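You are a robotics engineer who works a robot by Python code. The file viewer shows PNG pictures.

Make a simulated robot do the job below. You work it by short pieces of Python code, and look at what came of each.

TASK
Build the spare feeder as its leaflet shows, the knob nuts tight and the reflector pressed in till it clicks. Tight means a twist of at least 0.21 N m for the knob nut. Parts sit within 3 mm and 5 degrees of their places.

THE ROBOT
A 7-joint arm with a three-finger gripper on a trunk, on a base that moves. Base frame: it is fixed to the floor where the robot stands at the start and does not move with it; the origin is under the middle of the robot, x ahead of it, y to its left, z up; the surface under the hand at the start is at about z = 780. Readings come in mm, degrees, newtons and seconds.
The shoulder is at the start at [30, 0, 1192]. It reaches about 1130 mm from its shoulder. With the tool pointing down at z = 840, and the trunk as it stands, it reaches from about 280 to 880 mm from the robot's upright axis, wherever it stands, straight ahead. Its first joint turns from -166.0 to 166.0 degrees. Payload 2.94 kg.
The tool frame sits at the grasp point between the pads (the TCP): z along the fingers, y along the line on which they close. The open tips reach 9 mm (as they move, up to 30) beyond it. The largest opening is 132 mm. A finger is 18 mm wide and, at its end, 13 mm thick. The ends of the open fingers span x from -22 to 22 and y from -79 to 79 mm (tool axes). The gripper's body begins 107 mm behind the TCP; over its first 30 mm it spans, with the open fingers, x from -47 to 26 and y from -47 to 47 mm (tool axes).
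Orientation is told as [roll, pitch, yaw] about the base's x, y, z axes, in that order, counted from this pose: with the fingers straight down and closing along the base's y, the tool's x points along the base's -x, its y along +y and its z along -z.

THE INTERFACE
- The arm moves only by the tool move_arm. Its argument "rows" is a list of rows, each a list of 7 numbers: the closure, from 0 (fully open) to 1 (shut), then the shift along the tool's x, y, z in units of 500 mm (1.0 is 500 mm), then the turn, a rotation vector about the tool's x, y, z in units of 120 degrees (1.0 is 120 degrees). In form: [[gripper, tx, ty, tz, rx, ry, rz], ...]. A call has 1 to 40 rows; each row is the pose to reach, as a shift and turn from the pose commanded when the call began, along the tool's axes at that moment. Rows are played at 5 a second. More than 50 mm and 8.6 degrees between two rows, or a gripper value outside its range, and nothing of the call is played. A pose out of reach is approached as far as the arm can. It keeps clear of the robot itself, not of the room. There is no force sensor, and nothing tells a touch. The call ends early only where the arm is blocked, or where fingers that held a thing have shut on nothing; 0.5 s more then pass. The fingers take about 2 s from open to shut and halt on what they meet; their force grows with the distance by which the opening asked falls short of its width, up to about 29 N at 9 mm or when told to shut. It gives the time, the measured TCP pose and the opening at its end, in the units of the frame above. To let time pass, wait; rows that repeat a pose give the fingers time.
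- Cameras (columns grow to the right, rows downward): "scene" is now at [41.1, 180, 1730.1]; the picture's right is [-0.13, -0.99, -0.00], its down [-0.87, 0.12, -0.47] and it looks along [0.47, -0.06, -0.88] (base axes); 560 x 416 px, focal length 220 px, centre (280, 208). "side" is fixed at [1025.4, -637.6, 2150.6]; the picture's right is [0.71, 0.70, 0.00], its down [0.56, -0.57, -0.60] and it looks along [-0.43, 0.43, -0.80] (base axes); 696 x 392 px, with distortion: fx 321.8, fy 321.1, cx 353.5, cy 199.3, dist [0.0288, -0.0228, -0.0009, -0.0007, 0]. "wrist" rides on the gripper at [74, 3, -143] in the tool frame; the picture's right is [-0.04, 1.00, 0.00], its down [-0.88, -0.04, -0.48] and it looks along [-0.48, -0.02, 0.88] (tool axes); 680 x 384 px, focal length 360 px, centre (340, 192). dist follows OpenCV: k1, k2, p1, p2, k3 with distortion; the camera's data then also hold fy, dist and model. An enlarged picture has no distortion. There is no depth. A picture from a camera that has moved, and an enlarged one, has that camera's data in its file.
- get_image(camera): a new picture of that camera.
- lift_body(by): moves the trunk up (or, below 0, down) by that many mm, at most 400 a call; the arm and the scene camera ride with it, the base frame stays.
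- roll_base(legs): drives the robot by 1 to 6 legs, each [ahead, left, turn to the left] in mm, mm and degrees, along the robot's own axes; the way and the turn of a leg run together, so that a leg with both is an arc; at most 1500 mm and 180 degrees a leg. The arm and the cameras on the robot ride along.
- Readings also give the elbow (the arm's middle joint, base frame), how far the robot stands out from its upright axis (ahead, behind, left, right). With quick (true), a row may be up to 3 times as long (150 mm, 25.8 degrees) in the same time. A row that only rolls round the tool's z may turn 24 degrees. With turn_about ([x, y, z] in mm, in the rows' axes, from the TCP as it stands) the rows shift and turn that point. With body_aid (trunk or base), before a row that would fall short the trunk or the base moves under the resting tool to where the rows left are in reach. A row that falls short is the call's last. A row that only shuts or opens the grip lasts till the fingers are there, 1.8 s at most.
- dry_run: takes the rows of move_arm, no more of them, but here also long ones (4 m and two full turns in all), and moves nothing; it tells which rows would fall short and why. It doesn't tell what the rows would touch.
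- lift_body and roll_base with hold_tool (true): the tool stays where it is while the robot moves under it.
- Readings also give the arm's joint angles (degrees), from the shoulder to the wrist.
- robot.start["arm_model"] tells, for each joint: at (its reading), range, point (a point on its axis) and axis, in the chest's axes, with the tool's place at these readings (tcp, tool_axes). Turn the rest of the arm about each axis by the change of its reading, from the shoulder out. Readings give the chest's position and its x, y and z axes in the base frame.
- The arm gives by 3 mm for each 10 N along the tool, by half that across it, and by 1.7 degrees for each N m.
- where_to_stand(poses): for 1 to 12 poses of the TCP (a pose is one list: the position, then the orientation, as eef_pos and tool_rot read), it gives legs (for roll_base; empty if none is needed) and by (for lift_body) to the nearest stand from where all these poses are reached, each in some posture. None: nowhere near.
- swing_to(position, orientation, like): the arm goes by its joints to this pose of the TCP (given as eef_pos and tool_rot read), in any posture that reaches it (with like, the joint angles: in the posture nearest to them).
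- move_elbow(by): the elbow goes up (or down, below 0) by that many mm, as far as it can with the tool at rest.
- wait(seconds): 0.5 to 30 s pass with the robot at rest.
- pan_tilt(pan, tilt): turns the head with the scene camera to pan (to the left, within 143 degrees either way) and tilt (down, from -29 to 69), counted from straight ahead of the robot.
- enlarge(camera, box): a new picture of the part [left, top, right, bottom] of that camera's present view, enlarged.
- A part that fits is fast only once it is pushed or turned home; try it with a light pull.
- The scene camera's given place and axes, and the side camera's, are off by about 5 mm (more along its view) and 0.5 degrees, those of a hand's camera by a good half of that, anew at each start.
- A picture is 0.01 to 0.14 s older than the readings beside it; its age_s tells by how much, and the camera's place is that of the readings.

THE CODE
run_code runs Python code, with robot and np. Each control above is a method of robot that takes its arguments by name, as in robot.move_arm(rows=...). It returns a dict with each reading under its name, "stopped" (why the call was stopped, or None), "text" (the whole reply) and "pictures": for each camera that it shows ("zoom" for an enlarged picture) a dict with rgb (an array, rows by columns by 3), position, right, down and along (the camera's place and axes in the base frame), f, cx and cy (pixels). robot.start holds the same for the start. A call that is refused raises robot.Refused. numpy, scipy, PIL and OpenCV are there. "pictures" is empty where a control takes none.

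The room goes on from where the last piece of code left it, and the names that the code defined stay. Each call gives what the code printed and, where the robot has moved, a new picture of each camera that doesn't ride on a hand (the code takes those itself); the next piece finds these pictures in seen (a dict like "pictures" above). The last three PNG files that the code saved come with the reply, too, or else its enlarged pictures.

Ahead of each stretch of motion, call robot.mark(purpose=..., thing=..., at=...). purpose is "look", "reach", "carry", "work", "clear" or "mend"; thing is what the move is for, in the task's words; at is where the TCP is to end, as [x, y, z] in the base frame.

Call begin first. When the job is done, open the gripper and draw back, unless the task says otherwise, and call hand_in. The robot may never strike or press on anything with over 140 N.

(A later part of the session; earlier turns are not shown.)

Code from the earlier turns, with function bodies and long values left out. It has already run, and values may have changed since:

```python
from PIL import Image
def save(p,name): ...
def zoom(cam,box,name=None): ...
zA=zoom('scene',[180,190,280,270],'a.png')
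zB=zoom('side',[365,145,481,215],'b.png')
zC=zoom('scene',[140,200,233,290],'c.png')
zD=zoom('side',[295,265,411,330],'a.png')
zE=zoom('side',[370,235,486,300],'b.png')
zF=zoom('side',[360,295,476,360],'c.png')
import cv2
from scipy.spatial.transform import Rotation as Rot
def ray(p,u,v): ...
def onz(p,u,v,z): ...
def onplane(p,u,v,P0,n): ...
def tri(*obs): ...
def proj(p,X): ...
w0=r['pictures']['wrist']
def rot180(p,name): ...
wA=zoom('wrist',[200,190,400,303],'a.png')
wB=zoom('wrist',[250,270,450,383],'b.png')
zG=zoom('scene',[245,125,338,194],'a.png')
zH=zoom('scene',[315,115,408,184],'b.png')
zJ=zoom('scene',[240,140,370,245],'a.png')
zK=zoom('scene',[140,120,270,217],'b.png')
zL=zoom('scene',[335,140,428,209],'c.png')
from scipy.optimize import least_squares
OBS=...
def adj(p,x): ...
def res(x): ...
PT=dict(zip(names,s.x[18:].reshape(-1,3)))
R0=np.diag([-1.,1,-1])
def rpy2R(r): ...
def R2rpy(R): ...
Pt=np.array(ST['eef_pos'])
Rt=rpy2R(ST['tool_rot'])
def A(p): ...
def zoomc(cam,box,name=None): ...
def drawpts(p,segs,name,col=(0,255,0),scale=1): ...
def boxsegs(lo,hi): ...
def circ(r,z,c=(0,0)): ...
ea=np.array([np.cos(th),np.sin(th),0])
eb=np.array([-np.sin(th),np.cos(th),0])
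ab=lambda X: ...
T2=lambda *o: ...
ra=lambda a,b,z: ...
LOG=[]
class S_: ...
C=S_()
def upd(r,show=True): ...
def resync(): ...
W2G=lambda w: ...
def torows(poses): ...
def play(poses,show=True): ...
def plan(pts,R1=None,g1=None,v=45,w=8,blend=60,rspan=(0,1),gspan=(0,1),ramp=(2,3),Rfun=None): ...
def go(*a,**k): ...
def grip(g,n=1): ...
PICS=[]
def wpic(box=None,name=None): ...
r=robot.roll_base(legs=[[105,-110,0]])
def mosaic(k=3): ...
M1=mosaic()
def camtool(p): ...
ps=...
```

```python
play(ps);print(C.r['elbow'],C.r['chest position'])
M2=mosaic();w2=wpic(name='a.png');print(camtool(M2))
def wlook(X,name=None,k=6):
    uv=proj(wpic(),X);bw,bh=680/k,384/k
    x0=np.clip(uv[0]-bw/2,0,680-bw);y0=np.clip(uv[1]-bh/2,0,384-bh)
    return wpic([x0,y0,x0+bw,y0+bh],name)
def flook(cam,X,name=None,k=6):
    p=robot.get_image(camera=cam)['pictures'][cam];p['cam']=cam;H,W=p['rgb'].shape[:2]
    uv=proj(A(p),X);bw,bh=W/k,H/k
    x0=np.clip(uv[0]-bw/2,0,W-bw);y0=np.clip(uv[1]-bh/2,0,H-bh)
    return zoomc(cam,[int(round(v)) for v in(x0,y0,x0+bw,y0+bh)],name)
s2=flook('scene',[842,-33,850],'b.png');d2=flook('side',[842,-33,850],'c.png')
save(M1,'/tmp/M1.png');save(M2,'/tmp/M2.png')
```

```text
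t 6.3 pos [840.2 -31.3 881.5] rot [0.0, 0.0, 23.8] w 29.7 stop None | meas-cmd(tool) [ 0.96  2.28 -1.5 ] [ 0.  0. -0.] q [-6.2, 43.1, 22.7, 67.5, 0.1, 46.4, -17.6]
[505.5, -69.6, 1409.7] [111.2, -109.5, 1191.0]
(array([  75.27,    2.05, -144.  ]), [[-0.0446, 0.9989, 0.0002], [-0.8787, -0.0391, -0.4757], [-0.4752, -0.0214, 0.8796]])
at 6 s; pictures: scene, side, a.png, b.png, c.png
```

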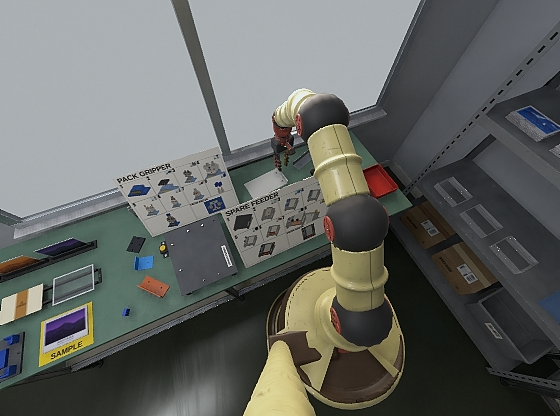

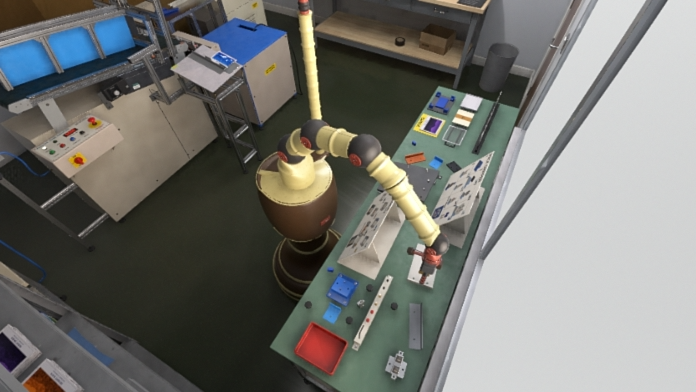

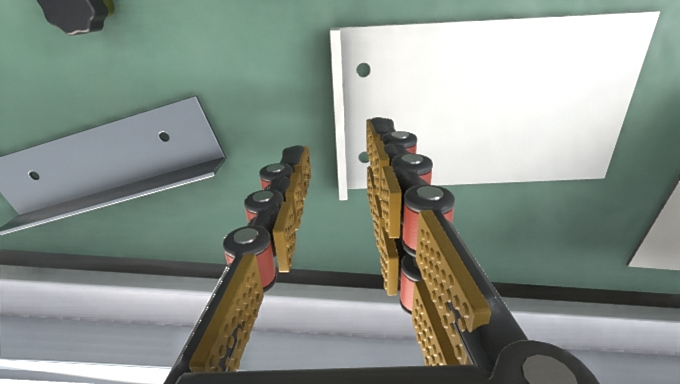

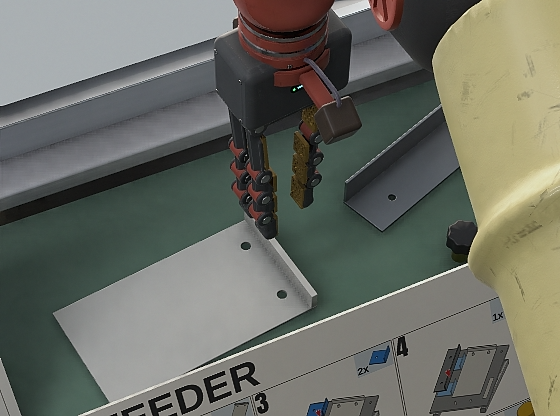

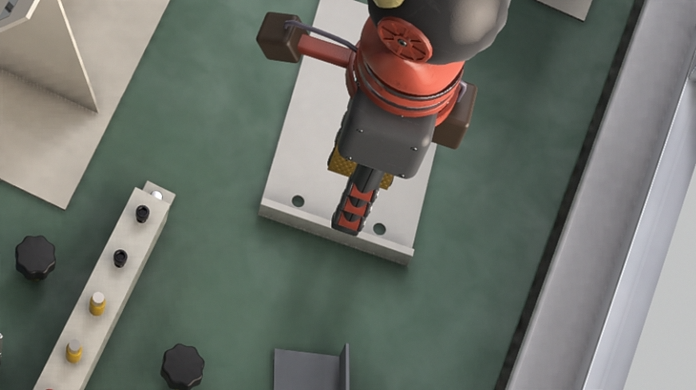

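```python
def camcmd(p): return (np.array(p['position'])-p['P'])@p['R'],[np.round(np.array(p[k])@p['R'],4).tolist() for k in('right','down','along')]
print(camcmd(M1));print(camcmd(M2));print(M2['position'],M2['right'],w2['position'],PICS[-1]['f'])
t2=wpic([260,100,440,202],'a.png')
Image.fromarray(M2['rgb'][0:760,0:1360]).save('b.png')
```

```text
(array([  72.69,    4.83, -142.8 ]), [[-0.0434, 0.999, 0.0], [-0.8799, -0.0382, -0.4735], [-0.4731, -0.0206, 0.8808]])
(array([  76.23,    4.33, -145.5 ]), [[-0.0446, 0.9989, 0.0002], [-0.8787, -0.0391, -0.4757], [-0.4752, -0.0214, 0.8796]])
[ 770.5  -59.8 1025.5] [-0.36  0.93 -0.  ] [ 770.5  -59.8 1025.5] 360.2
at 6 s; pictures: a.png, b.png
```

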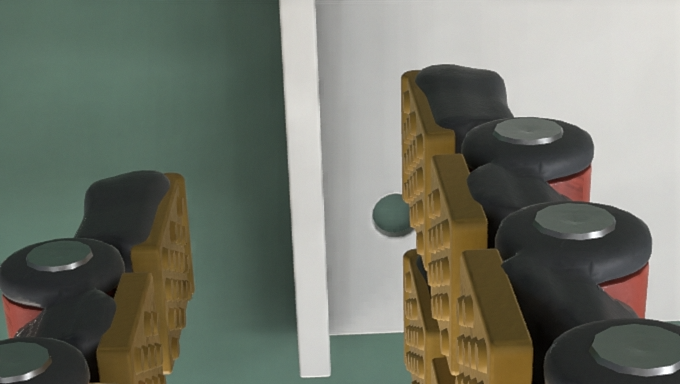

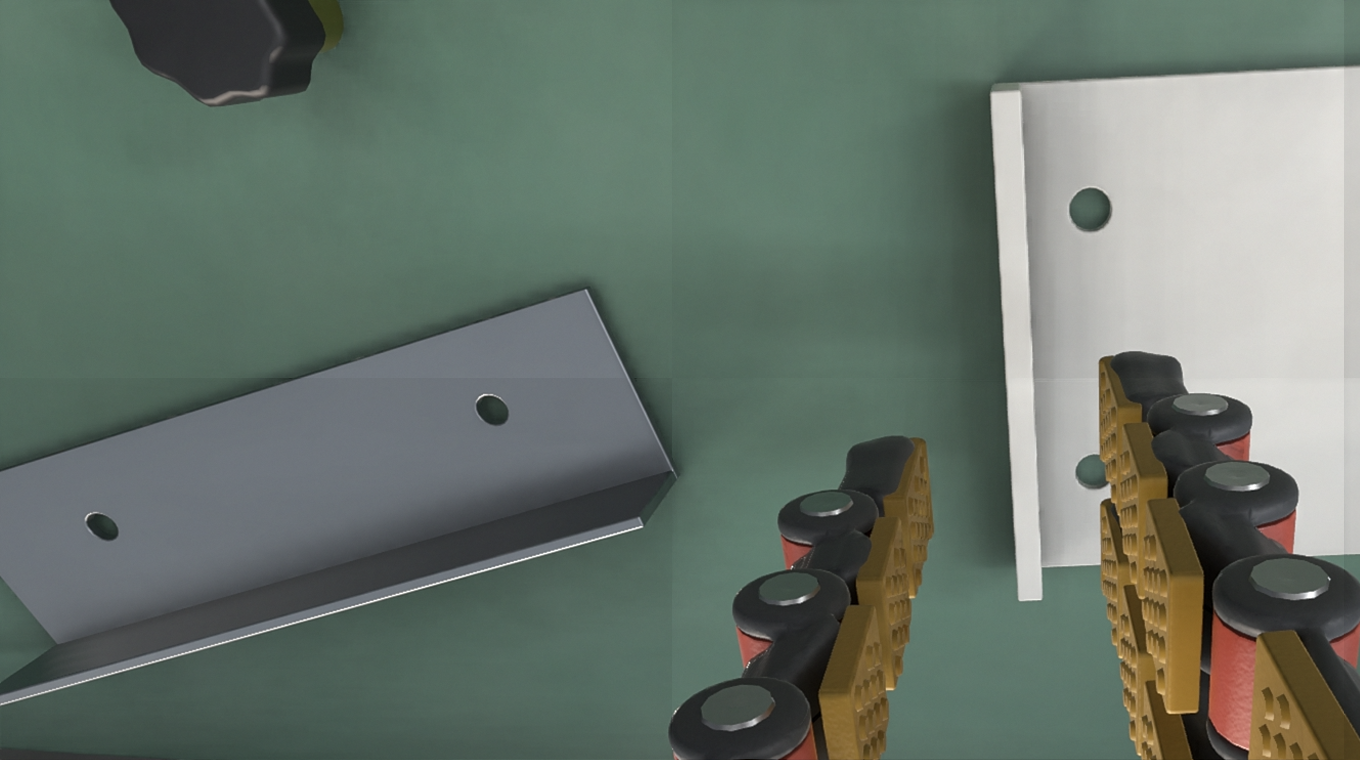

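View /tmp/M1.png

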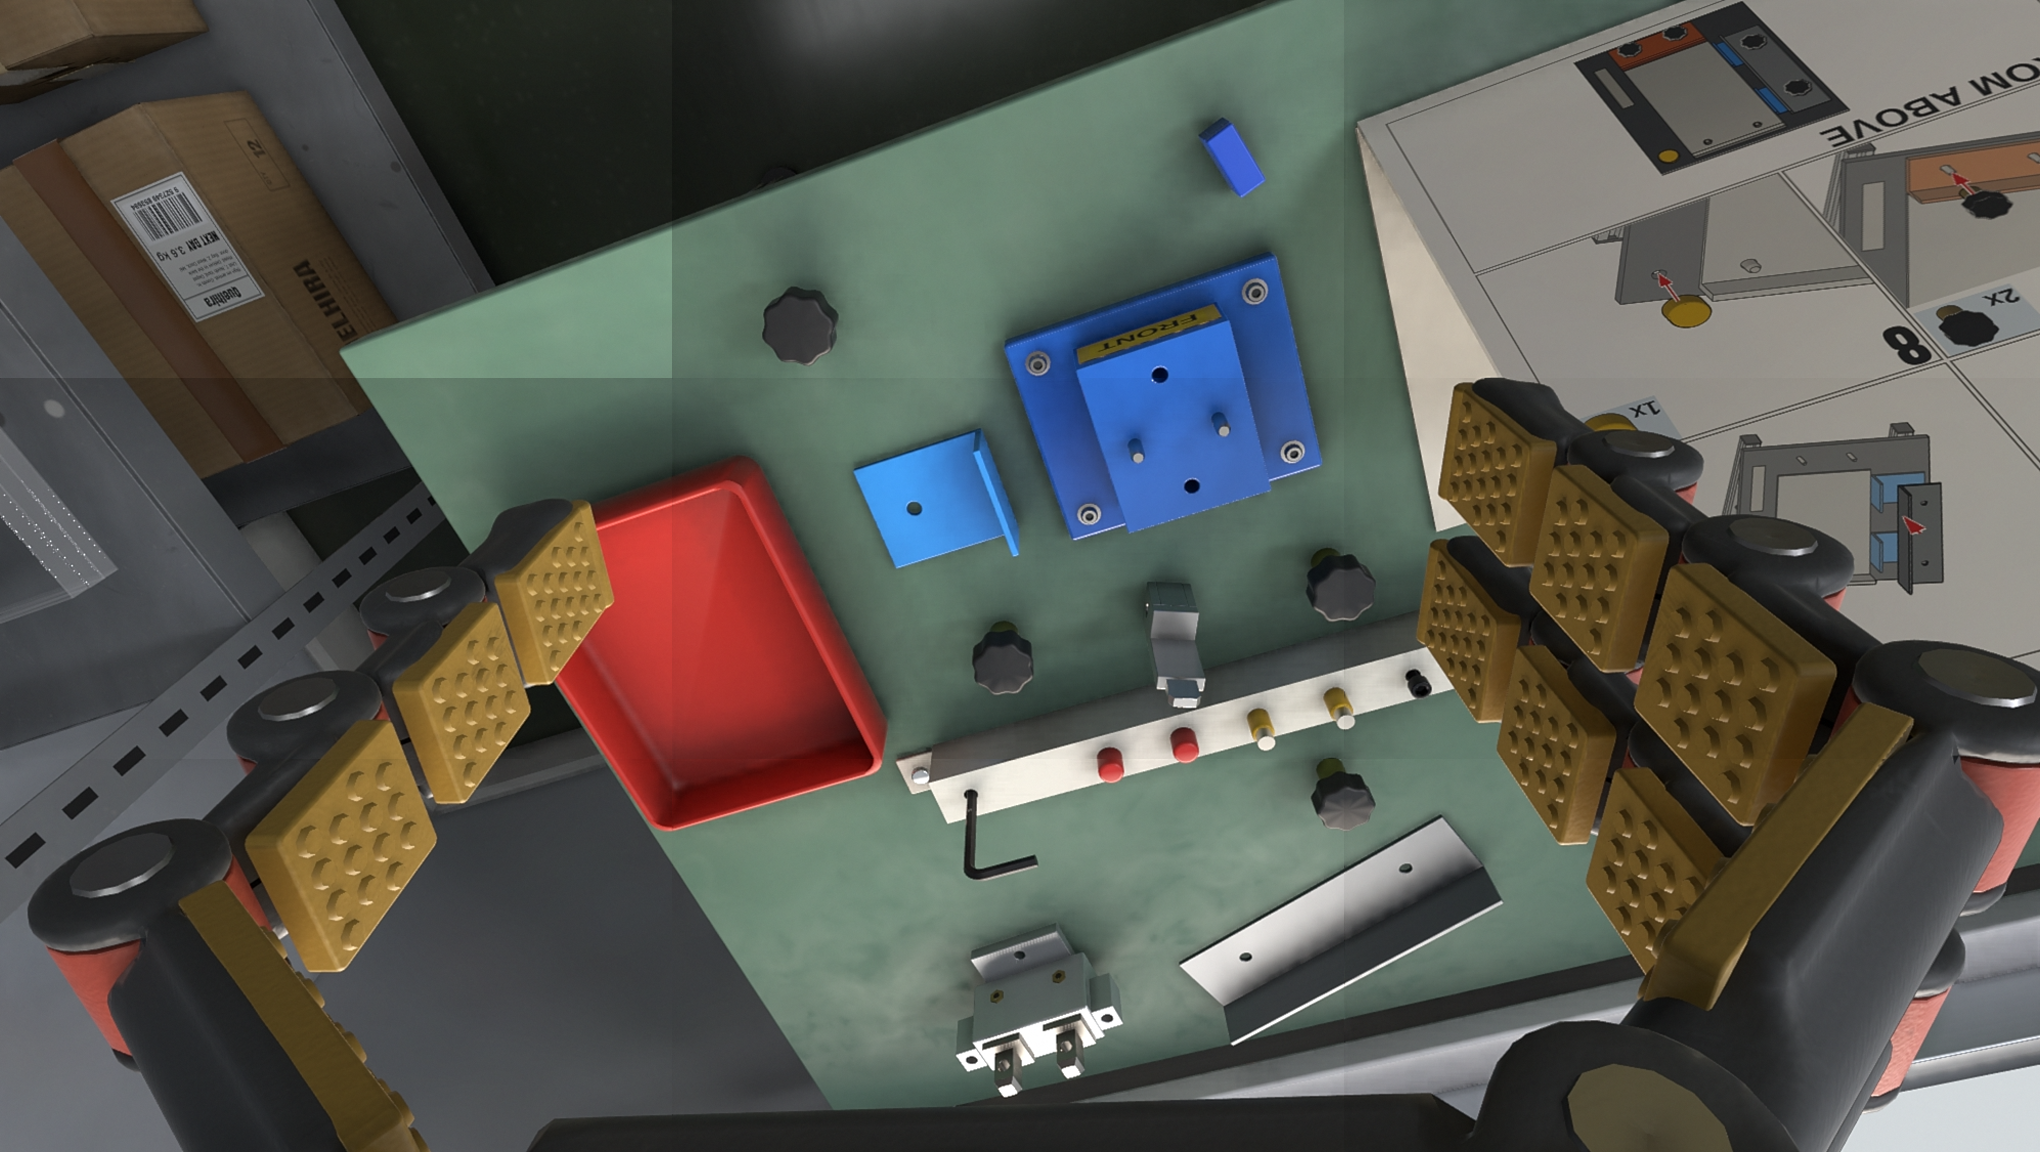

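```python
from scipy.sparse import lil_matrix
def camR(p): return Rot.from_matrix(np.c_[p['right'],p['down'],p['along']]).as_matrix()
HE_P=np.array([73.9,3.3,-143.]);HE_R=Rot.from_matrix([p['mR'].T@camR(p) for p in(w0,M1,M2)]).mean().as_matrix()
rv=lambda x:Rot.from_rotvec(np.radians(x)).as_matrix()
def toolread(p):
    R=Rot.from_matrix([p['mR'],camR(p)@HE_R.T]).mean().as_matrix()
    return (p['mP']+np.array(p['position'])-R@HE_P)/2,R
for z in (zA,zC,zG,zH,zJ,zK,zL): z['k']=0
s2['k']=M2['k']
def add(p,**kw):
    for n,uv in kw.items(): OBS.setdefault(n,[]).append((p,*uv))
add(M1,b2h=(914.5,508),b2c1=(854,469),b2c2=(897,568),gh1=(1406,868),gh2=(1246,957),gc1=(1440,817),gc2=(1180,965),y1=(1266,743),y2=(1345.5,722),bh1=(1160,374.5),bh2=(1192,486),k4=(799,327),k1=(1003,665),k2=(1342,590),k3=(1344,804),gf1=(1502,902),gf2=(1232,1043),b2f1=(977,448),b2f2=(1016,555))
add(M2,gh1=(492,410),gh2=(102,526.5),gc1=(587,289),wh2=(1090.5,209),wh1=(1094,471),gf1=(641,522),wf1a=(1042,600),wf1b=(1019,601),wf2a=(1020,90),wf2b=(990,92),wc1=(605*3+1,178.5*3),wc2=(660*3,12*3))
add(zG,gf1=(385,124),gf2=(506,28),wf1a=(288,150),wf1b=(293,148));add(zF,gf1=(372,44),gf2=(373,319));add(zE,wf1a=(379,310),wf1b=(377,316),wf2a=(226,258),wf2b=(224,265),wc2=(287.5,50.5))
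add(zD,b2f1=(210,226),b2f2=(275,262));add(wA,b2f1=(183,105),b2f2=(237,200))
add(s2,wh1=(245.5,246),wh2=(282,294),wc1=(53,313),gh1=(392,197.5))
add(zC,b1f1=(180,143),b1f2=(177,194),of1=(194,261),of2=(298,307));add(zB,b1f1=(461,85),b1f2=(417,60),of1=(351,40),of2=(248,60))
TOBS=[(M1,589,504,[9,-66,9],6),(M1,613,602,[-9,-66,9],6),(M1,1455,386,[22,66,9],6),(M1,1439,492,[4,66,9],6),(M1,1432,543,[-4,66,9],6),(M1,1417,634,[-22,66,9],6)]
def CONS(g): return [(g('b1h')[2]-g('b2h')[2])/.3,(g('b1c')[2]-g('b2c1')[2])/.3,(g('gh1')[2]-g('gh2')[2])/.2,(g('gh1')[2]-g('b2h')[2])/1,(g('oh1')[2]-g('b2h')[2]-1)/1.5,(g('wh1')[2]-g('b2h')[2])/1.]+[(g(a)[2]-g(b)[2])/.2 for a,b in[('wh1','wh2'),('wh1','wc1'),('wh1','wc2'),('gh1','gc1'),('gh1','gc2'),('b2h','b2c1'),('b2h','b2c2'),('wf1a','wf2a'),('wf1a','wf1b'),('wf1a','wf2b'),('k1','k2'),('k1','k3'),('k1','k4'),('gf1','gf2'),('b2f1','b2f2'),('b1f1','b1f2'),('b1f1','b2f1'),('oh1','oh2'),('of1','of2')]]
XCONS=[]
B=S_();B.x={}
def camof(p,x=None):
    x=B.x if x is None else x;z=np.zeros(6);q={k:p[k] for k in('f','cx','cy','rgb')}
    if p['cam']=='wrist':
        if 'tr' not in p: p['tr']=toolread(p)
        P,R=p['tr'];d=x.get(('w',p['k']),z);h=x.get('he',z);P=P+d[:3];R=rv(d[3:])@R
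        q['tP'],q['tR']=P,R;o=P+R@(HE_P+h[:3]);Rc=R@rv(h[3:])@HE_R
    else:
        d=x.get(p['cam'],z)+(x.get(('s',p.get('k')),z) if p['cam']=='scene' else 0)
        if 'cR' not in p: p['cR']=camR(p)
        o=np.array(p['position'])+d[:3];Rc=rv(d[3:])@p['cR']
    q.update(position=o,right=Rc[:,0],down=Rc[:,1],along=Rc[:,2]);return q
def tcam(p,x=None):
    h=(B.x if x is None else x).get('he',np.zeros(6));Rc=rv(h[3:])@HE_R
    return dict(f=p['f'],cx=p['cx'],cy=p['cy'],rgb=p['rgb'],position=HE_P+h[:3],right=Rc[:,0],down=Rc[:,1],along=Rc[:,2])
def BA():
    pri={'he':[2.2]*3+[.22]*3,'scene':[4]*3+[.35]*3,'side':[4]*3+[.35]*3};pics={}
    for n,o in OBS.items():
        for p,u,v in o:
            pics.setdefault(id(p),(p,[]))[1].append((n,u,v))
            if p['cam']=='wrist': pri[('w',p['k'])]=[.7]*3+[.06]*3
            if p['cam']=='scene': pri[('s',p['k'])]=[1]*3+[.08]*3
    keys=list(pri);ns=list(OBS);ix={n:i for i,n in enumerate(ns)};nk=6*len(keys)
    x0=np.r_[np.concatenate([B.x.get(k,np.zeros(6)) for k in keys]),np.concatenate([PT[n] if n in PT else tri(*[(camof(p),u,v) for p,u,v in OBS[n]])[0] for n in ns])]
    sg=np.concatenate([pri[k] for k in keys])
    def f(x):
        d={k:x[6*i:6*i+6] for i,k in enumerate(keys)};P=x[nk:].reshape(-1,3);r=[]
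        for p,l in pics.values():
            r.append((proj(camof(p,d),P[[ix[a[0]] for a in l]])-np.array([a[1:] for a in l])).ravel()/p.get('sg',1.))
        for p,u,v,X,s in TOBS: r.append((proj(tcam(p,d),X)-[u,v])/s)
        g=lambda n:P[ix[n]]
        return np.concatenate(r+[x[:nk]/sg,CONS(g)]+[np.atleast_1d(c(g)) for c in XCONS])
    s=least_squares(f,x0,loss='soft_l1',max_nfev=25,x_scale='jac')
    B.x={k:s.x[6*i:6*i+6] for i,k in enumerate(keys)};PT.update(zip(ns,s.x[nk:].reshape(-1,3)))
    cov=np.linalg.pinv(s.jac.T@s.jac)
    print('rms',s.fun.std().round(2),'max',np.abs(s.fun).max().round(1),'he',B.x['he'],'+-',np.sqrt(np.diag(cov)[:6]))
    for p,l in pics.values():
        for n,u,v in l:
            e=proj(camof(p),PT[n])-[u,v]
            if np.abs(e).max()>2.5*p.get('sg',1): print('  out',n,p['cam'],p.get('k'),e)
import time;t0=time.time();BA();print(time.time()-t0)
for k,v in B.x.items():print(k,v)
for p,u,v,X,s in TOBS: print(proj(tcam(p),X)-[u,v])
c=camof(M2);print(c['tP'],R2rpy(c['tR']))
for n in('wh1','wh2','wc1','wc2','wf1a','wf1b','wf2a','wf2b','gh1','gf1'):print(n,PT[n],(PT[n]-c['tP'])@c['tR'])
tc=tcam(t2)
for u,v,x in[(184,175,9),(194,293,-9),(403,73,22),(404,252,-4)]: print(onplane(tc,u,v,np.array([x,0,0.]),np.array([1.,0,0])))
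```

```text
rms 4.17 max 57.8 he [ 0.06 -0.01 -0.26 -0.01 -0.01 -0.  ] +- [0.78 0.7  1.15 0.12 0.11 0.11]
  out oh1 side None [0.82 4.52]
  out oh2 side None [0.98 4.38]
  out b1h side None [0.52 5.  ]
  out b1c side None [0.45 5.14]
  out of1 side None [-0.77 -2.65]
  out of2 side None [ 0.2  -3.45]
  out oh2 scene 0 [0.1  3.26]
  out b1f1 scene 0 [ 0.09 -5.03]
  out b1f2 scene 0 [ 0.08 -4.52]
  out of1 scene 0 [ 0.24 -3.7 ]
  out wf1a scene 0 [ 0.81 -3.45]
  out wf1b scene 0 [ 0.7 -3.8]
  out wf1a side None [-3.38 -5.46]
  out wf1b side None [-2.93 -4.62]
  out wf2a side None [ 1.85 -4.27]
  out wf2b side None [ 1.97 -4.47]
  out wc1 wrist 2 [-1.12 -3.  ]
  out gh1 side None [0.31 2.76]
  out gf1 wrist 1 [2.58 1.19]
  out gf2 wrist 1 [0.04 2.75]
  out b2f1 side None [-1.57 -3.67]
  out b2f2 side None [-0.29 -2.89]
  out b2f2 wrist 0 [-2.53  1.53]
5.209530830383301
he [ 0.06 -0.01 -0.26 -0.01 -0.01 -0.  ]
scene [-1.56  0.21 -0.6   0.02  0.09 -0.02]
side [ 1.09 -0.55 -1.78 -0.02 -0.04 -0.02]
('s', 0) [-1.04  0.1  -0.12  0.01  0.07 -0.03]
('w', 2) [ 0.21 -0.21  0.2  -0.    0.02 -0.  ]
('s', 2) [-0.64  0.45 -0.08  0.03  0.1   0.04]
('w', 0) [ 0.05  0.02  0.06  0.01 -0.01  0.  ]
('w', 1) [ 0.08  0.05  0.21  0.01 -0.02 -0.  ]
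[-0.89 -8.97]
[ 1.1  -5.16]
[10.35 -9.4 ]
[ 8.6  -2.05]
[ 8.29 -6.33]
[7.97 0.51]
[840.09 -32.37 882.23] [-0.02 -0.02 23.78]
wh1 [861.5   -4.23 777.52] [-30.9   17.15 104.71]
wh2 [804.48 -29.42 777.54] [ 31.44  17.09 104.67]
wc1 [810.36 173.49 778.  ] [-55.77 200.39 104.19]
wc2 [703.8  136.31 765.96] [ 56.73 209.35 116.19]
wf1a [887.16  -8.29 803.25] [-52.76   3.08  79.  ]
wf1b [889.45 -13.27 803.18] [-52.84  -2.4   79.06]
wf2a [786.02 -53.33 803.27] [57.97  2.65 78.94]
wf2b [788.39 -58.47 803.26] [57.87 -3.01 78.94]
gh1 [ 898.89 -145.09  778.42] [  -8.31 -126.83  103.84]
gf1 [ 898.12 -100.21  808.24] [-25.71 -85.46  74.02]
[  9.   -15.29  26.74]
[ -9.   -15.5   27.73]
[22.   13.94 25.62]
[-4.   13.99 27.73]
at 6 s; pictures: none, as the robot has not moved
```

```python
_ls=least_squares
def least_squares(f,x0,**k):
    if k.get('loss')=='soft_l1' and 'max_nfev' in k:
        s=_ls(f,x0,method='lm');return _ls(f,s.x,loss='soft_l1',f_scale=1.5,max_nfev=8)
    return _ls(f,x0,**k)
t0=time.time();BA();print(time.time()-t0)
for k,v in B.x.items():print(k,v)
for p,u,v,X,s in TOBS: print(proj(tcam(p),X)-[u,v])
c=camof(M2);print(c['tP'],R2rpy(c['tR']))
for n in('wh1','wh2','wc1','wc2','wf1a','wf1b','wf2a','wf2b','gh1','gf1','b2h','b2f1','k1'):print(n,PT[n],(PT[n]-c['tP'])@c['tR'])
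tc=tcam(t2)
for u,v,x in[(184,175,9),(194,293,-9),(403,73,22),(404,252,-4)]: print(onplane(tc,u,v,np.array([x,0,0.]),np.array([1.,0,0])))
```

```text
rms 0.42 max 2.2 he [ 1.44  0.64 -1.18 -0.04 -0.04  0.01] +- [0.6  0.49 0.87 0.1  0.1  0.1 ]
2.0408151149749756
he [ 1.44  0.64 -1.18 -0.04 -0.04  0.01]
scene [-6.33  0.06  3.19  0.08  0.15  0.04]
side [-0.73  3.27 -2.61 -0.15  0.01 -0.18]
('s', 0) [-0.19 -0.04  0.05  0.    0.01 -0.01]
('w', 2) [ 0.13 -0.23 -0.16 -0.01  0.    0.01]
('s', 2) [-0.08  0.05  0.12  0.   -0.    0.01]
('w', 0) [-0.07 -0.05  0.09  0.   -0.02  0.01]
('w', 1) [ 0.1   0.19  0.06  0.    0.   -0.01]
[-1.44 -3.35]
[ 0.41 -0.67]
[ 1.6  -2.68]
[0.46 3.29]
[ 0.39 -1.53]
[0.58 4.23]
[840.01 -32.39 881.87] [-0.03 -0.03 23.79]
wh1 [859.21  -4.46 780.34] [-28.79  17.86 101.54]
wh2 [802.64 -29.48 780.34] [ 33.07  17.78 101.5 ]
wc1 [809.12 172.81 780.36] [-54.47 200.27 101.44]
wc2 [705.84 126.05 780.33] [ 58.9  199.15 101.41]
wf1a [889.21  -6.64 796.54] [-55.37   3.75  85.36]
wf1b [891.4  -11.76 796.56] [-55.31  -1.82  85.34]
wf2a [784.94 -52.95 796.53] [58.73  3.44 85.31]
wf2b [787.38 -58.26 796.53] [58.63 -2.4  85.31]
gh1 [ 896.57 -144.41  780.53] [  -6.51 -125.27  101.4 ]
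gf1 [ 897.31 -100.15  807.63] [-25.06 -85.09  74.29]
b2h [ 659.75 -404.09  780.37] [ 314.94 -267.35  101.47]
b2f1 [ 622.41 -371.42  804.66] [ 335.91 -222.4    77.15]
k1 [ 731.59 -365.18  807.64] [ 233.49 -260.74   74.24]
[  9.   -14.93  29.23]
[ -9.   -15.07  29.49]
[22.   14.95 28.91]
[-4.   14.9  29.63]
at 6 s; pictures: none, as the robot has not moved
```

```python
def rel(d,r=(0,0,0)): return C.P+C.R@np.array(d,float),C.R@rv(r)
C.P=c['tP'].copy()
P1,R1=rel([2,0.7,69.3],[0,0,-.15])
robot.mark(purpose='reach',thing='wear sheet of the spare feeder',at=P1.tolist())
ps=plan([P1],R1,v=30);play(ps+[(P1,R1,1.0)])
M3=mosaic();wpic(name='a.png');t3=wpic([260,50,460,163],'b.png');flook('side',C.P+[0,0,-25],'c.png');print(toolread(M3)[0]-C.P)
```

```text
t 8.7 pos [838.7 -32.2 814.2] rot [0.0, 0.1, 23.8] w 6.0 stop None | meas-cmd(tool) [-0.88 -0.   -1.63] [-0.    0.1   0.15] q [-6.3, 48.8, 24.1, 64.7, 0.0, 42.1, -17.4]
[1.96 1.05 1.04]
at 9 s; pictures: scene, side, a.png, b.png, c.png
```

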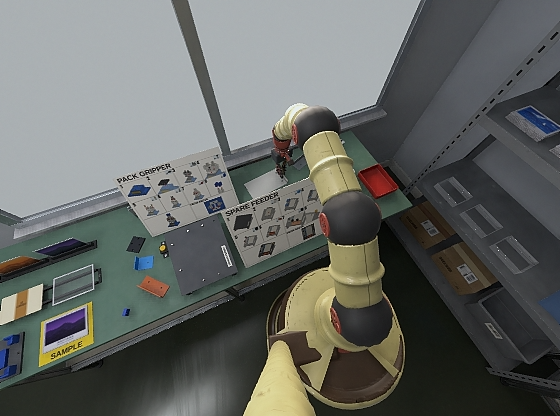

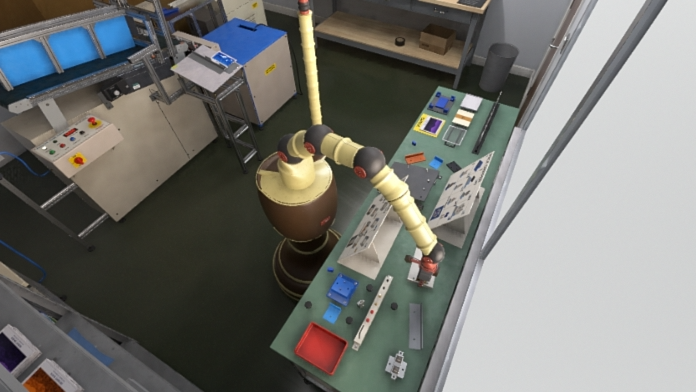

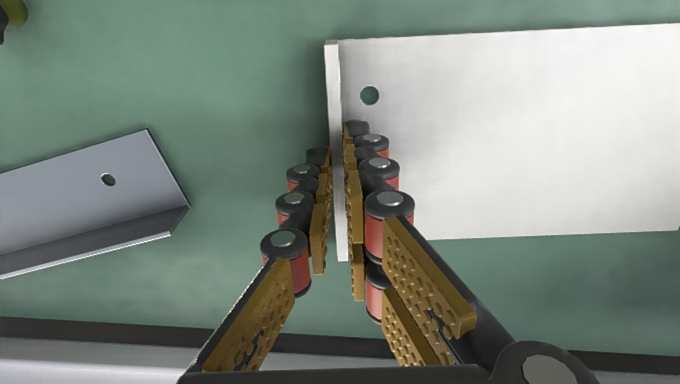

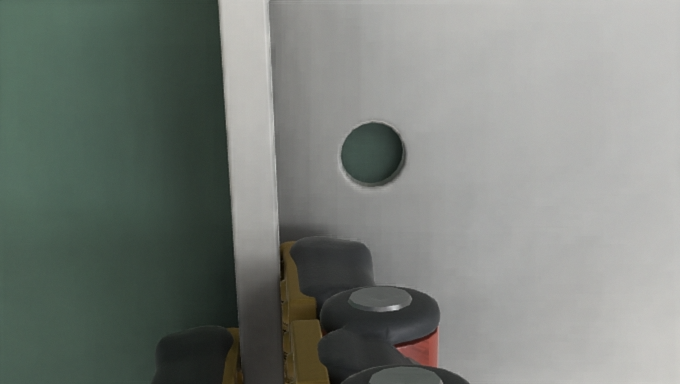

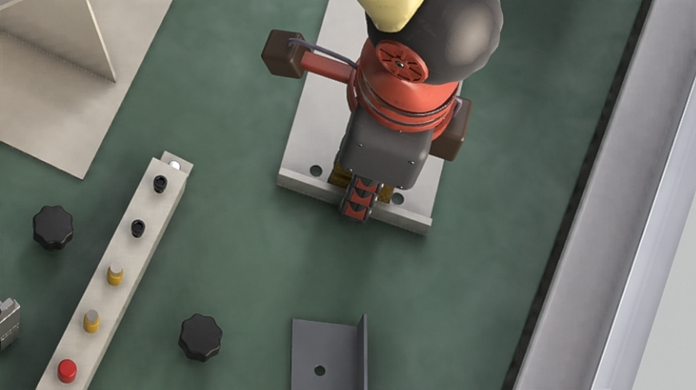

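```python
_fl=flook
def flook(cam,X,name=None,k=6):
    p=_fl(cam,X,name,k);p['k']=len(LOG);return p
def crops(l,name,h=20,s=8,cols=4):
    T=[]
    for p,(u,v),lab in l:
        u0,v0=int(round(u))-h,int(round(v))-h
        im=cv2.warpAffine(np.asarray(p['rgb']).astype(np.uint8),np.array([[s,0,s*(.5-u0)-.5],[0,s,s*(.5-v0)-.5]]),(2*h*s,2*h*s),flags=cv2.INTER_CUBIC)
        lo,hi=np.percentile(im,[.3,99.8]);im=np.ascontiguousarray((np.clip((im-lo)/(hi-lo+1e-6),0,1)**.8*255).astype(np.uint8))
        st=10 if h<=40 else 20
        for t in range(-(-u0//st)*st,u0+2*h,st): x=int((t-u0)*s);cv2.line(im,(x,0),(x,6),(255,255,0));cv2.putText(im,str(t),(x-10,17),0,.35,(255,255,0))
        for t in range(-(-v0//st)*st,v0+2*h,st): y=int((t-v0)*s);cv2.line(im,(0,y),(6,y),(255,255,0));cv2.putText(im,str(t),(8,y+3),0,.35,(255,255,0))
        cv2.drawMarker(im,(int((u-u0)*s),int((v-v0)*s)),(255,0,0),0,9)
        cv2.putText(im,f'{lab} {u:.1f},{v:.1f}',(30,2*h*s-6),0,.45,(0,255,255));cv2.rectangle(im,(0,0),(2*h*s,2*h*s),(0,0,0));T.append(im)
    while len(T)%cols:T.append(T[0]*0)
    Image.fromarray(np.vstack([np.hstack(T[i:i+cols]) for i in range(0,len(T),cols)])).save(name)
def showp(p,ns,name,**k): crops([(p,proj(camof(p),PT[n]),n) for n in ns],name,**k)
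s3=flook('scene',[450,363,840]);d3=flook('side',[450,363,840])
FN=['BL','TL','TR','BR','hole','pinL','pinR','sU','sL','sB1','sB2']
showp(s3,FN,'a.png',h=16);showp(d3,FN,'b.png',h=16);showp(M3,['gh1','gc1','gf1','wh2','wf1a','wf1b','wf2a','wf2b'],'c.png',h=40,s=4)
```

```text
at 9 s; pictures: a.png, b.png, c.png
```

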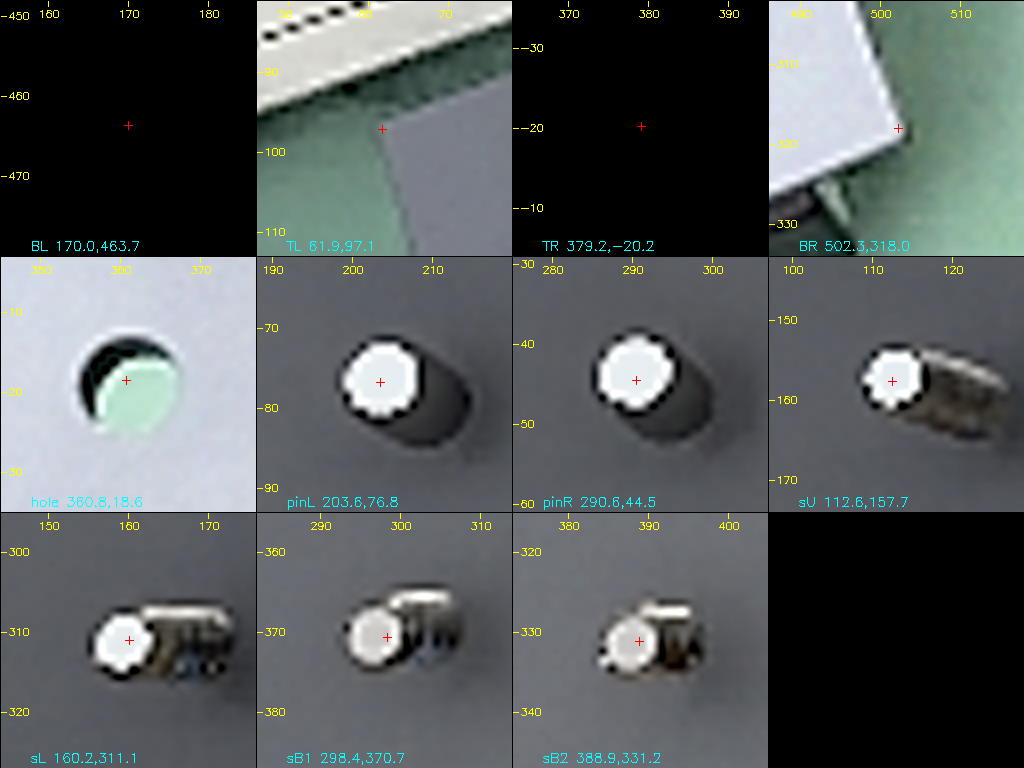

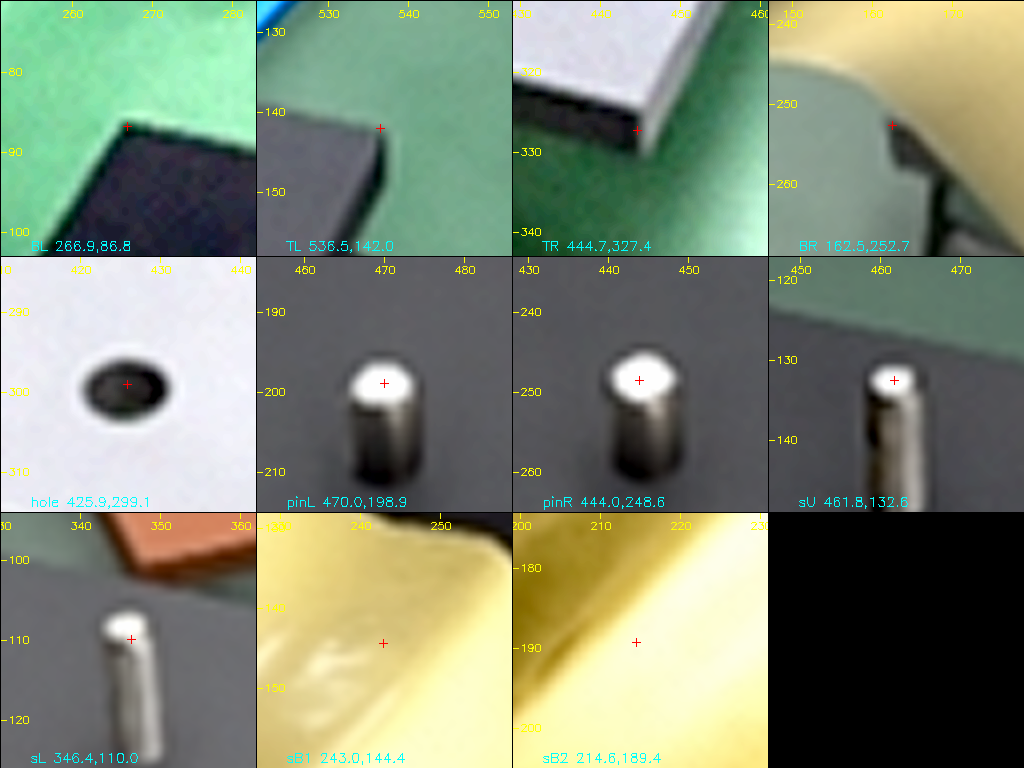

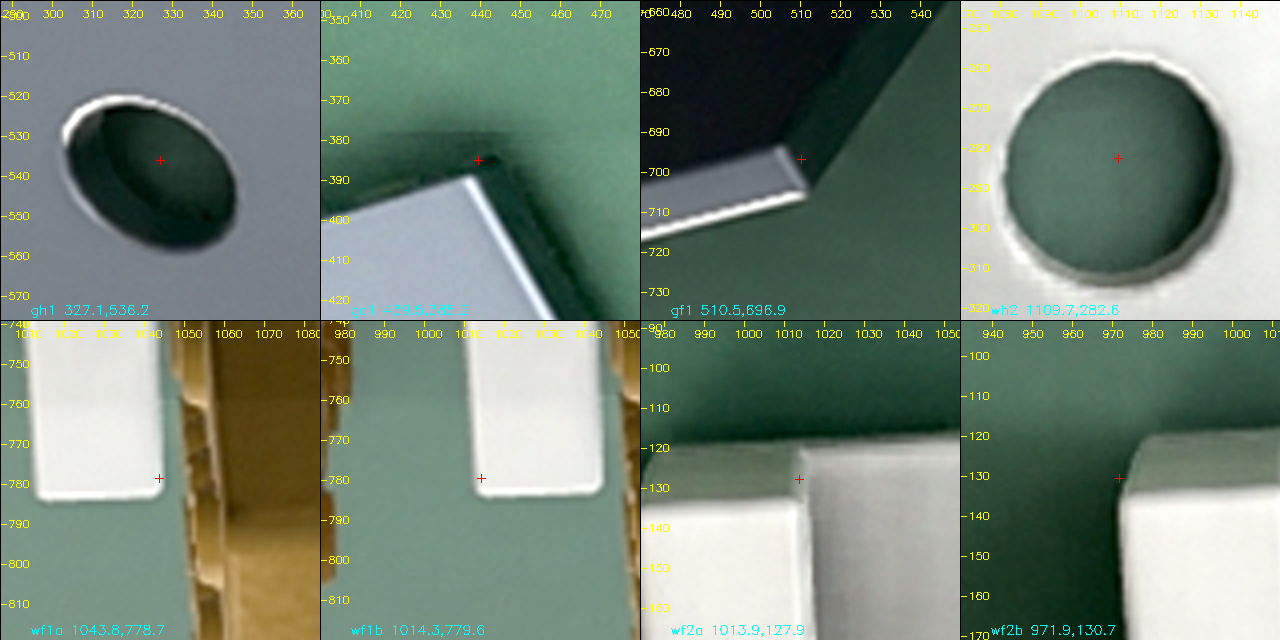

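```python
def blob(p,uv,h=8,bright=True,frac=.6):
    g=np.asarray(p['rgb']).astype(float).mean(2);u0,v0=int(uv[0])-h,int(uv[1])-h;a=g[v0:v0+2*h+1,u0:u0+2*h+1]
    bg=np.median(np.r_[a[0],a[-1],a[:,0],a[:,-1]]);fg=np.median(a[h-1:h+2,h-1:h+2]);m=((a-bg)/(fg-bg)>frac).astype(np.uint8)
    m=cv2.morphologyEx(m,cv2.MORPH_OPEN,np.ones((3,3),np.uint8));n,l=cv2.connectedComponents(m);ys,xs=np.nonzero(l==l[h,h]) if l[h,h] else np.nonzero(m)
    return (u0+xs.mean()+.5,v0+ys.mean()+.5)
def drop(n,p): OBS[n]=[o for o in OBS[n] if o[0] is not p]
for n in FN[5:]:
    OBS[n]=[(p,*blob(p,(u,v))) for p,u,v in OBS[n]]
    add(s3,**{n:blob(s3,proj(camof(s3),PT[n]))})
add(d3,pinL=(469.8,199.2),pinR=(444.5,248.3),sU=(461.6,132.7),sL=(345.7,108.3),hole=(425.7,299.7),TR=(445.3,324.7),TL=(536.8,142.5),BL=(266.2,86.2))
add(s3,TL=(61.5,96.7),BR=(503.5,319),hole=(361.1,19.3));drop('TR',zB)
add(M3,gh1=(324.5,539.5),gc1=(437.5,388.5),gf1=(508.5,699.5),wh2=(1109.3,285.3),wf1a=(1045,783),wf1b=(1013,784),wf2a=(1015,132),wf2b=(971.5,134));M3['sg']=1.5
XCONS+=[lambda g:(g('BL')+g('TR')-g('TL')-g('BR'))/.2,lambda g:[(g(a)[2]-g(b)[2])/.15 for a,b in[('BL','BR'),('pinL','pinR'),('sB1','sB2')]],
  lambda g:(g('hole')-g('TR'))@np.cross(g('TR')-g('BR'),g('TL')-g('TR'))/262/230/.2]
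BA()
unit=lambda v:np.array(v)/np.linalg.norm(v)
def feeder():
    global FU,FV,FNn,FR,FO,FYAW,FTILT
    v=(PT['TL']-PT['TR']+PT['BL']-PT['BR']);u=PT['TL']-PT['BL']+PT['TR']-PT['BR']
    FYAW=(np.degrees(np.arctan2(v[1],v[0]))-90+np.degrees(np.arctan2(u[1],u[0])))/2;FTILT=np.degrees(np.arcsin(unit(u)[2]))
    FR=Rot.from_euler('yz',[-FTILT,FYAW],degrees=True).as_matrix();FU,FV,FNn=FR.T;FO=np.mean([PT[n] for n in FN[:4]],0)
    print('yaw',FYAW,'tilt',FTILT,FO)
    for n in FN: print(n,PT[n],toF(PT[n]))
toF=lambda X:(np.array(X)-FO)@FR
frF=lambda x:FO+FR@np.array(x,float)
RF=lambda yaw:FR@rv([0,0,yaw])@R0
feeder()
c=camof(M3);print(c['tP'],C.P)
WT={n:(PT[n]-c['tP'])@c['tR'] for n in('wh1','wh2','wc1','wc2','wf1a','wf1b','wf2a','wf2b')};print(WT)
def quad(a,b,c,st=6):
    a,b,c=map(np.array,(a,b,c));s,t=np.meshgrid(np.linspace(0,1,int(np.linalg.norm(b-a)/st)+2),np.linspace(0,1,int(np.linalg.norm(c-a)/st)+2));return a+s.reshape(-1,1)*(b-a)+t.reshape(-1,1)*(c-a)
def seg(a,b): return np.linspace(a,b,40)
def obst():
    l1=ab(PT['L1tr']);a1=l1[0]
    O={'L1':np.vstack([quad(PT['L1tr'],PT['L1tl'],PT['L1br'])]+[seg(ra(a1-30,b,990),ra(a1+38,b,780)) for b in(-261,-9)]),
       'L2':quad(PT['L2tr'],PT['L2tl'],PT['L2tr']+PT['L1br']-PT['L1tr']),'feeder':quad(PT['BL'],PT['TL'],PT['BR']),'studs':np.array([PT[n] for n in FN[5:]])}
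    return O
def handboxes(w):
    h=w/2
    return [([-26,-47,-160],[26,47,-105]),([-47,-16,-165],[-26,16,-120]),([26,-14,-178],[98,20,-132]),([-22,h,-40],[22,h+22,10]),([-9,-h-22,-40],[9,-h,10]),([-22,h,10],[22,h+14,30]),([-9,-h-14,10],[9,-h,30]),([-22,min(h,20),-105],[22,max(h+24,46),-40]),([-9,-max(h+24,46),-105],[9,-min(h,20),-40])]
def clear(poses,held=[],O=None):
    O=O or obst();out={};ps=[(C.P,C.R,C.g)]+list(poses);pp=[]
    for i,(a,b) in enumerate(zip(ps[:-1],ps[1:])):
        if i or np.linalg.norm(a[0]-b[0])<60: pp.append((i-.5,(a[0]+b[0])/2,Rot.from_matrix([a[1],b[1]]).mean().as_matrix(),min(a[2],b[2])))
        pp.append((i,*b))
    for n,Q in O.items():
        best=(1e9,)
        for i,P,R,g in pp:
            q=(Q-P)@R
            for j,(lo,hi) in enumerate(handboxes(max(132*(1-g),4))+held):
                best=min(best,(np.linalg.norm(np.maximum(0,np.maximum(lo-q,q-hi)),axis=1).min(),i,j))
            best=min(best,(np.linalg.norm(q-np.c_[0*q[:,:2],np.clip(q[:,2],-268,-205)],axis=1).min()-47,i,20))
            W=P-268*R[:,2];d=np.array([107,-111,0])-W*[1,1,0];L=np.linalg.norm(d);e=unit(d/L+[0,0,np.interp(L,[400,600,740,860],[1.4,1.1,.7,.35])])
            t=np.clip((Q-W)@e,0,400);best=min(best,((np.linalg.norm(Q-W-t[:,None]*e,axis=1)-47-t*.05).min(),i,21))
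        out[n]=(round(float(best[0])),)+best[1:]
    return out
Rw=RF(90);pinmid=(toF(PT['pinL'])+toF(PT['pinR']))/2
Pw=frF([pinmid[0],pinmid[1],3])-Rw@(WT['wh1']+WT['wh2'])/2;print(Pw,ab(Pw))
C.P=c['tP'].copy()
ps=plan([C.P+[0,0,70],ra(700,-240,960),ra(685,130,975),Pw+FNn*75,Pw+FNn*32],Rw,blend=[35,70,90,25],rspan=(.60,.95),v=40)
print(len(ps),clear(ps,[([-58,-3,16],[58,200,40])]))
for p in ps: print(ab(p[0]),R2rpy(p[1]))
```

```text
code22:6: RuntimeWarning: Mean of empty slice.
  return (u0+xs.mean()+.5,v0+ys.mean()+.5)
numpy/_core/_methods.py:144: RuntimeWarning: invalid value encountered in scalar divide
  ret = ret.dtype.type(ret / rcount)
Traceback (most recent call last):
  File "code22", line 16, in <module>
    BA()
    ~~^^
  File "code18", line 54, in BA
    s=least_squares(f,x0,loss='soft_l1',max_nfev=25,x_scale='jac')
  File "code19", line 5, in least_squares
    s=_ls(f,x0,method='lm');return _ls(f,s.x,loss='soft_l1',f_scale=1.5,max_nfev=8)
ValueError: Residuals are not finite in the initial point.
at 9 s; pictures: none, as the robot has not moved
```

```python
for n in FN[5:]: print(n,[(p['cam'],round(u,1),round(v,1)) for p,u,v in OBS[n]])
showp(zA,FN,'a.png',h=12);showp(zB,FN,'b.png',h=12)
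```

```text
pinL [('scene', np.float64(198.6), np.float64(82.9)), ('side', np.float64(378.4), np.float64(195.9)), ('scene', np.float64(203.9), np.float64(76.4)), ('side', 469.8, 199.2)]
pinR [('scene', np.float64(268.1), np.float64(57.2)), ('side', np.float64(354.2), np.float64(241.7)), ('scene', np.float64(290.2), np.float64(43.5)), ('side', 444.5, 248.3)]
sU [('scene', np.float64(128.0), np.float64(145.5)), ('side', np.float64(370.5), np.float64(134.5)), ('scene', np.float64(112.9), np.float64(157.1)), ('side', 461.6, 132.7)]
sL [('scene', np.float64(170.5), np.float64(267.7)), ('side', np.float64(263.0), np.float64(111.5)), ('scene', np.float64(159.1), np.float64(311.3)), ('side', 345.7, 108.3)]
sB1 [('scene', np.float64(283.6), np.float64(315.4)), ('side', np.float64(nan), np.float64(nan)), ('scene', np.float64(296.9), np.float64(370.4))]
sB2 [('scene', np.float64(356.5), np.float64(285.2)), ('side', np.float64(nan), np.float64(nan)), ('scene', np.float64(387.9), np.float64(331.6))]
at 9 s; pictures: a.png, b.png
```

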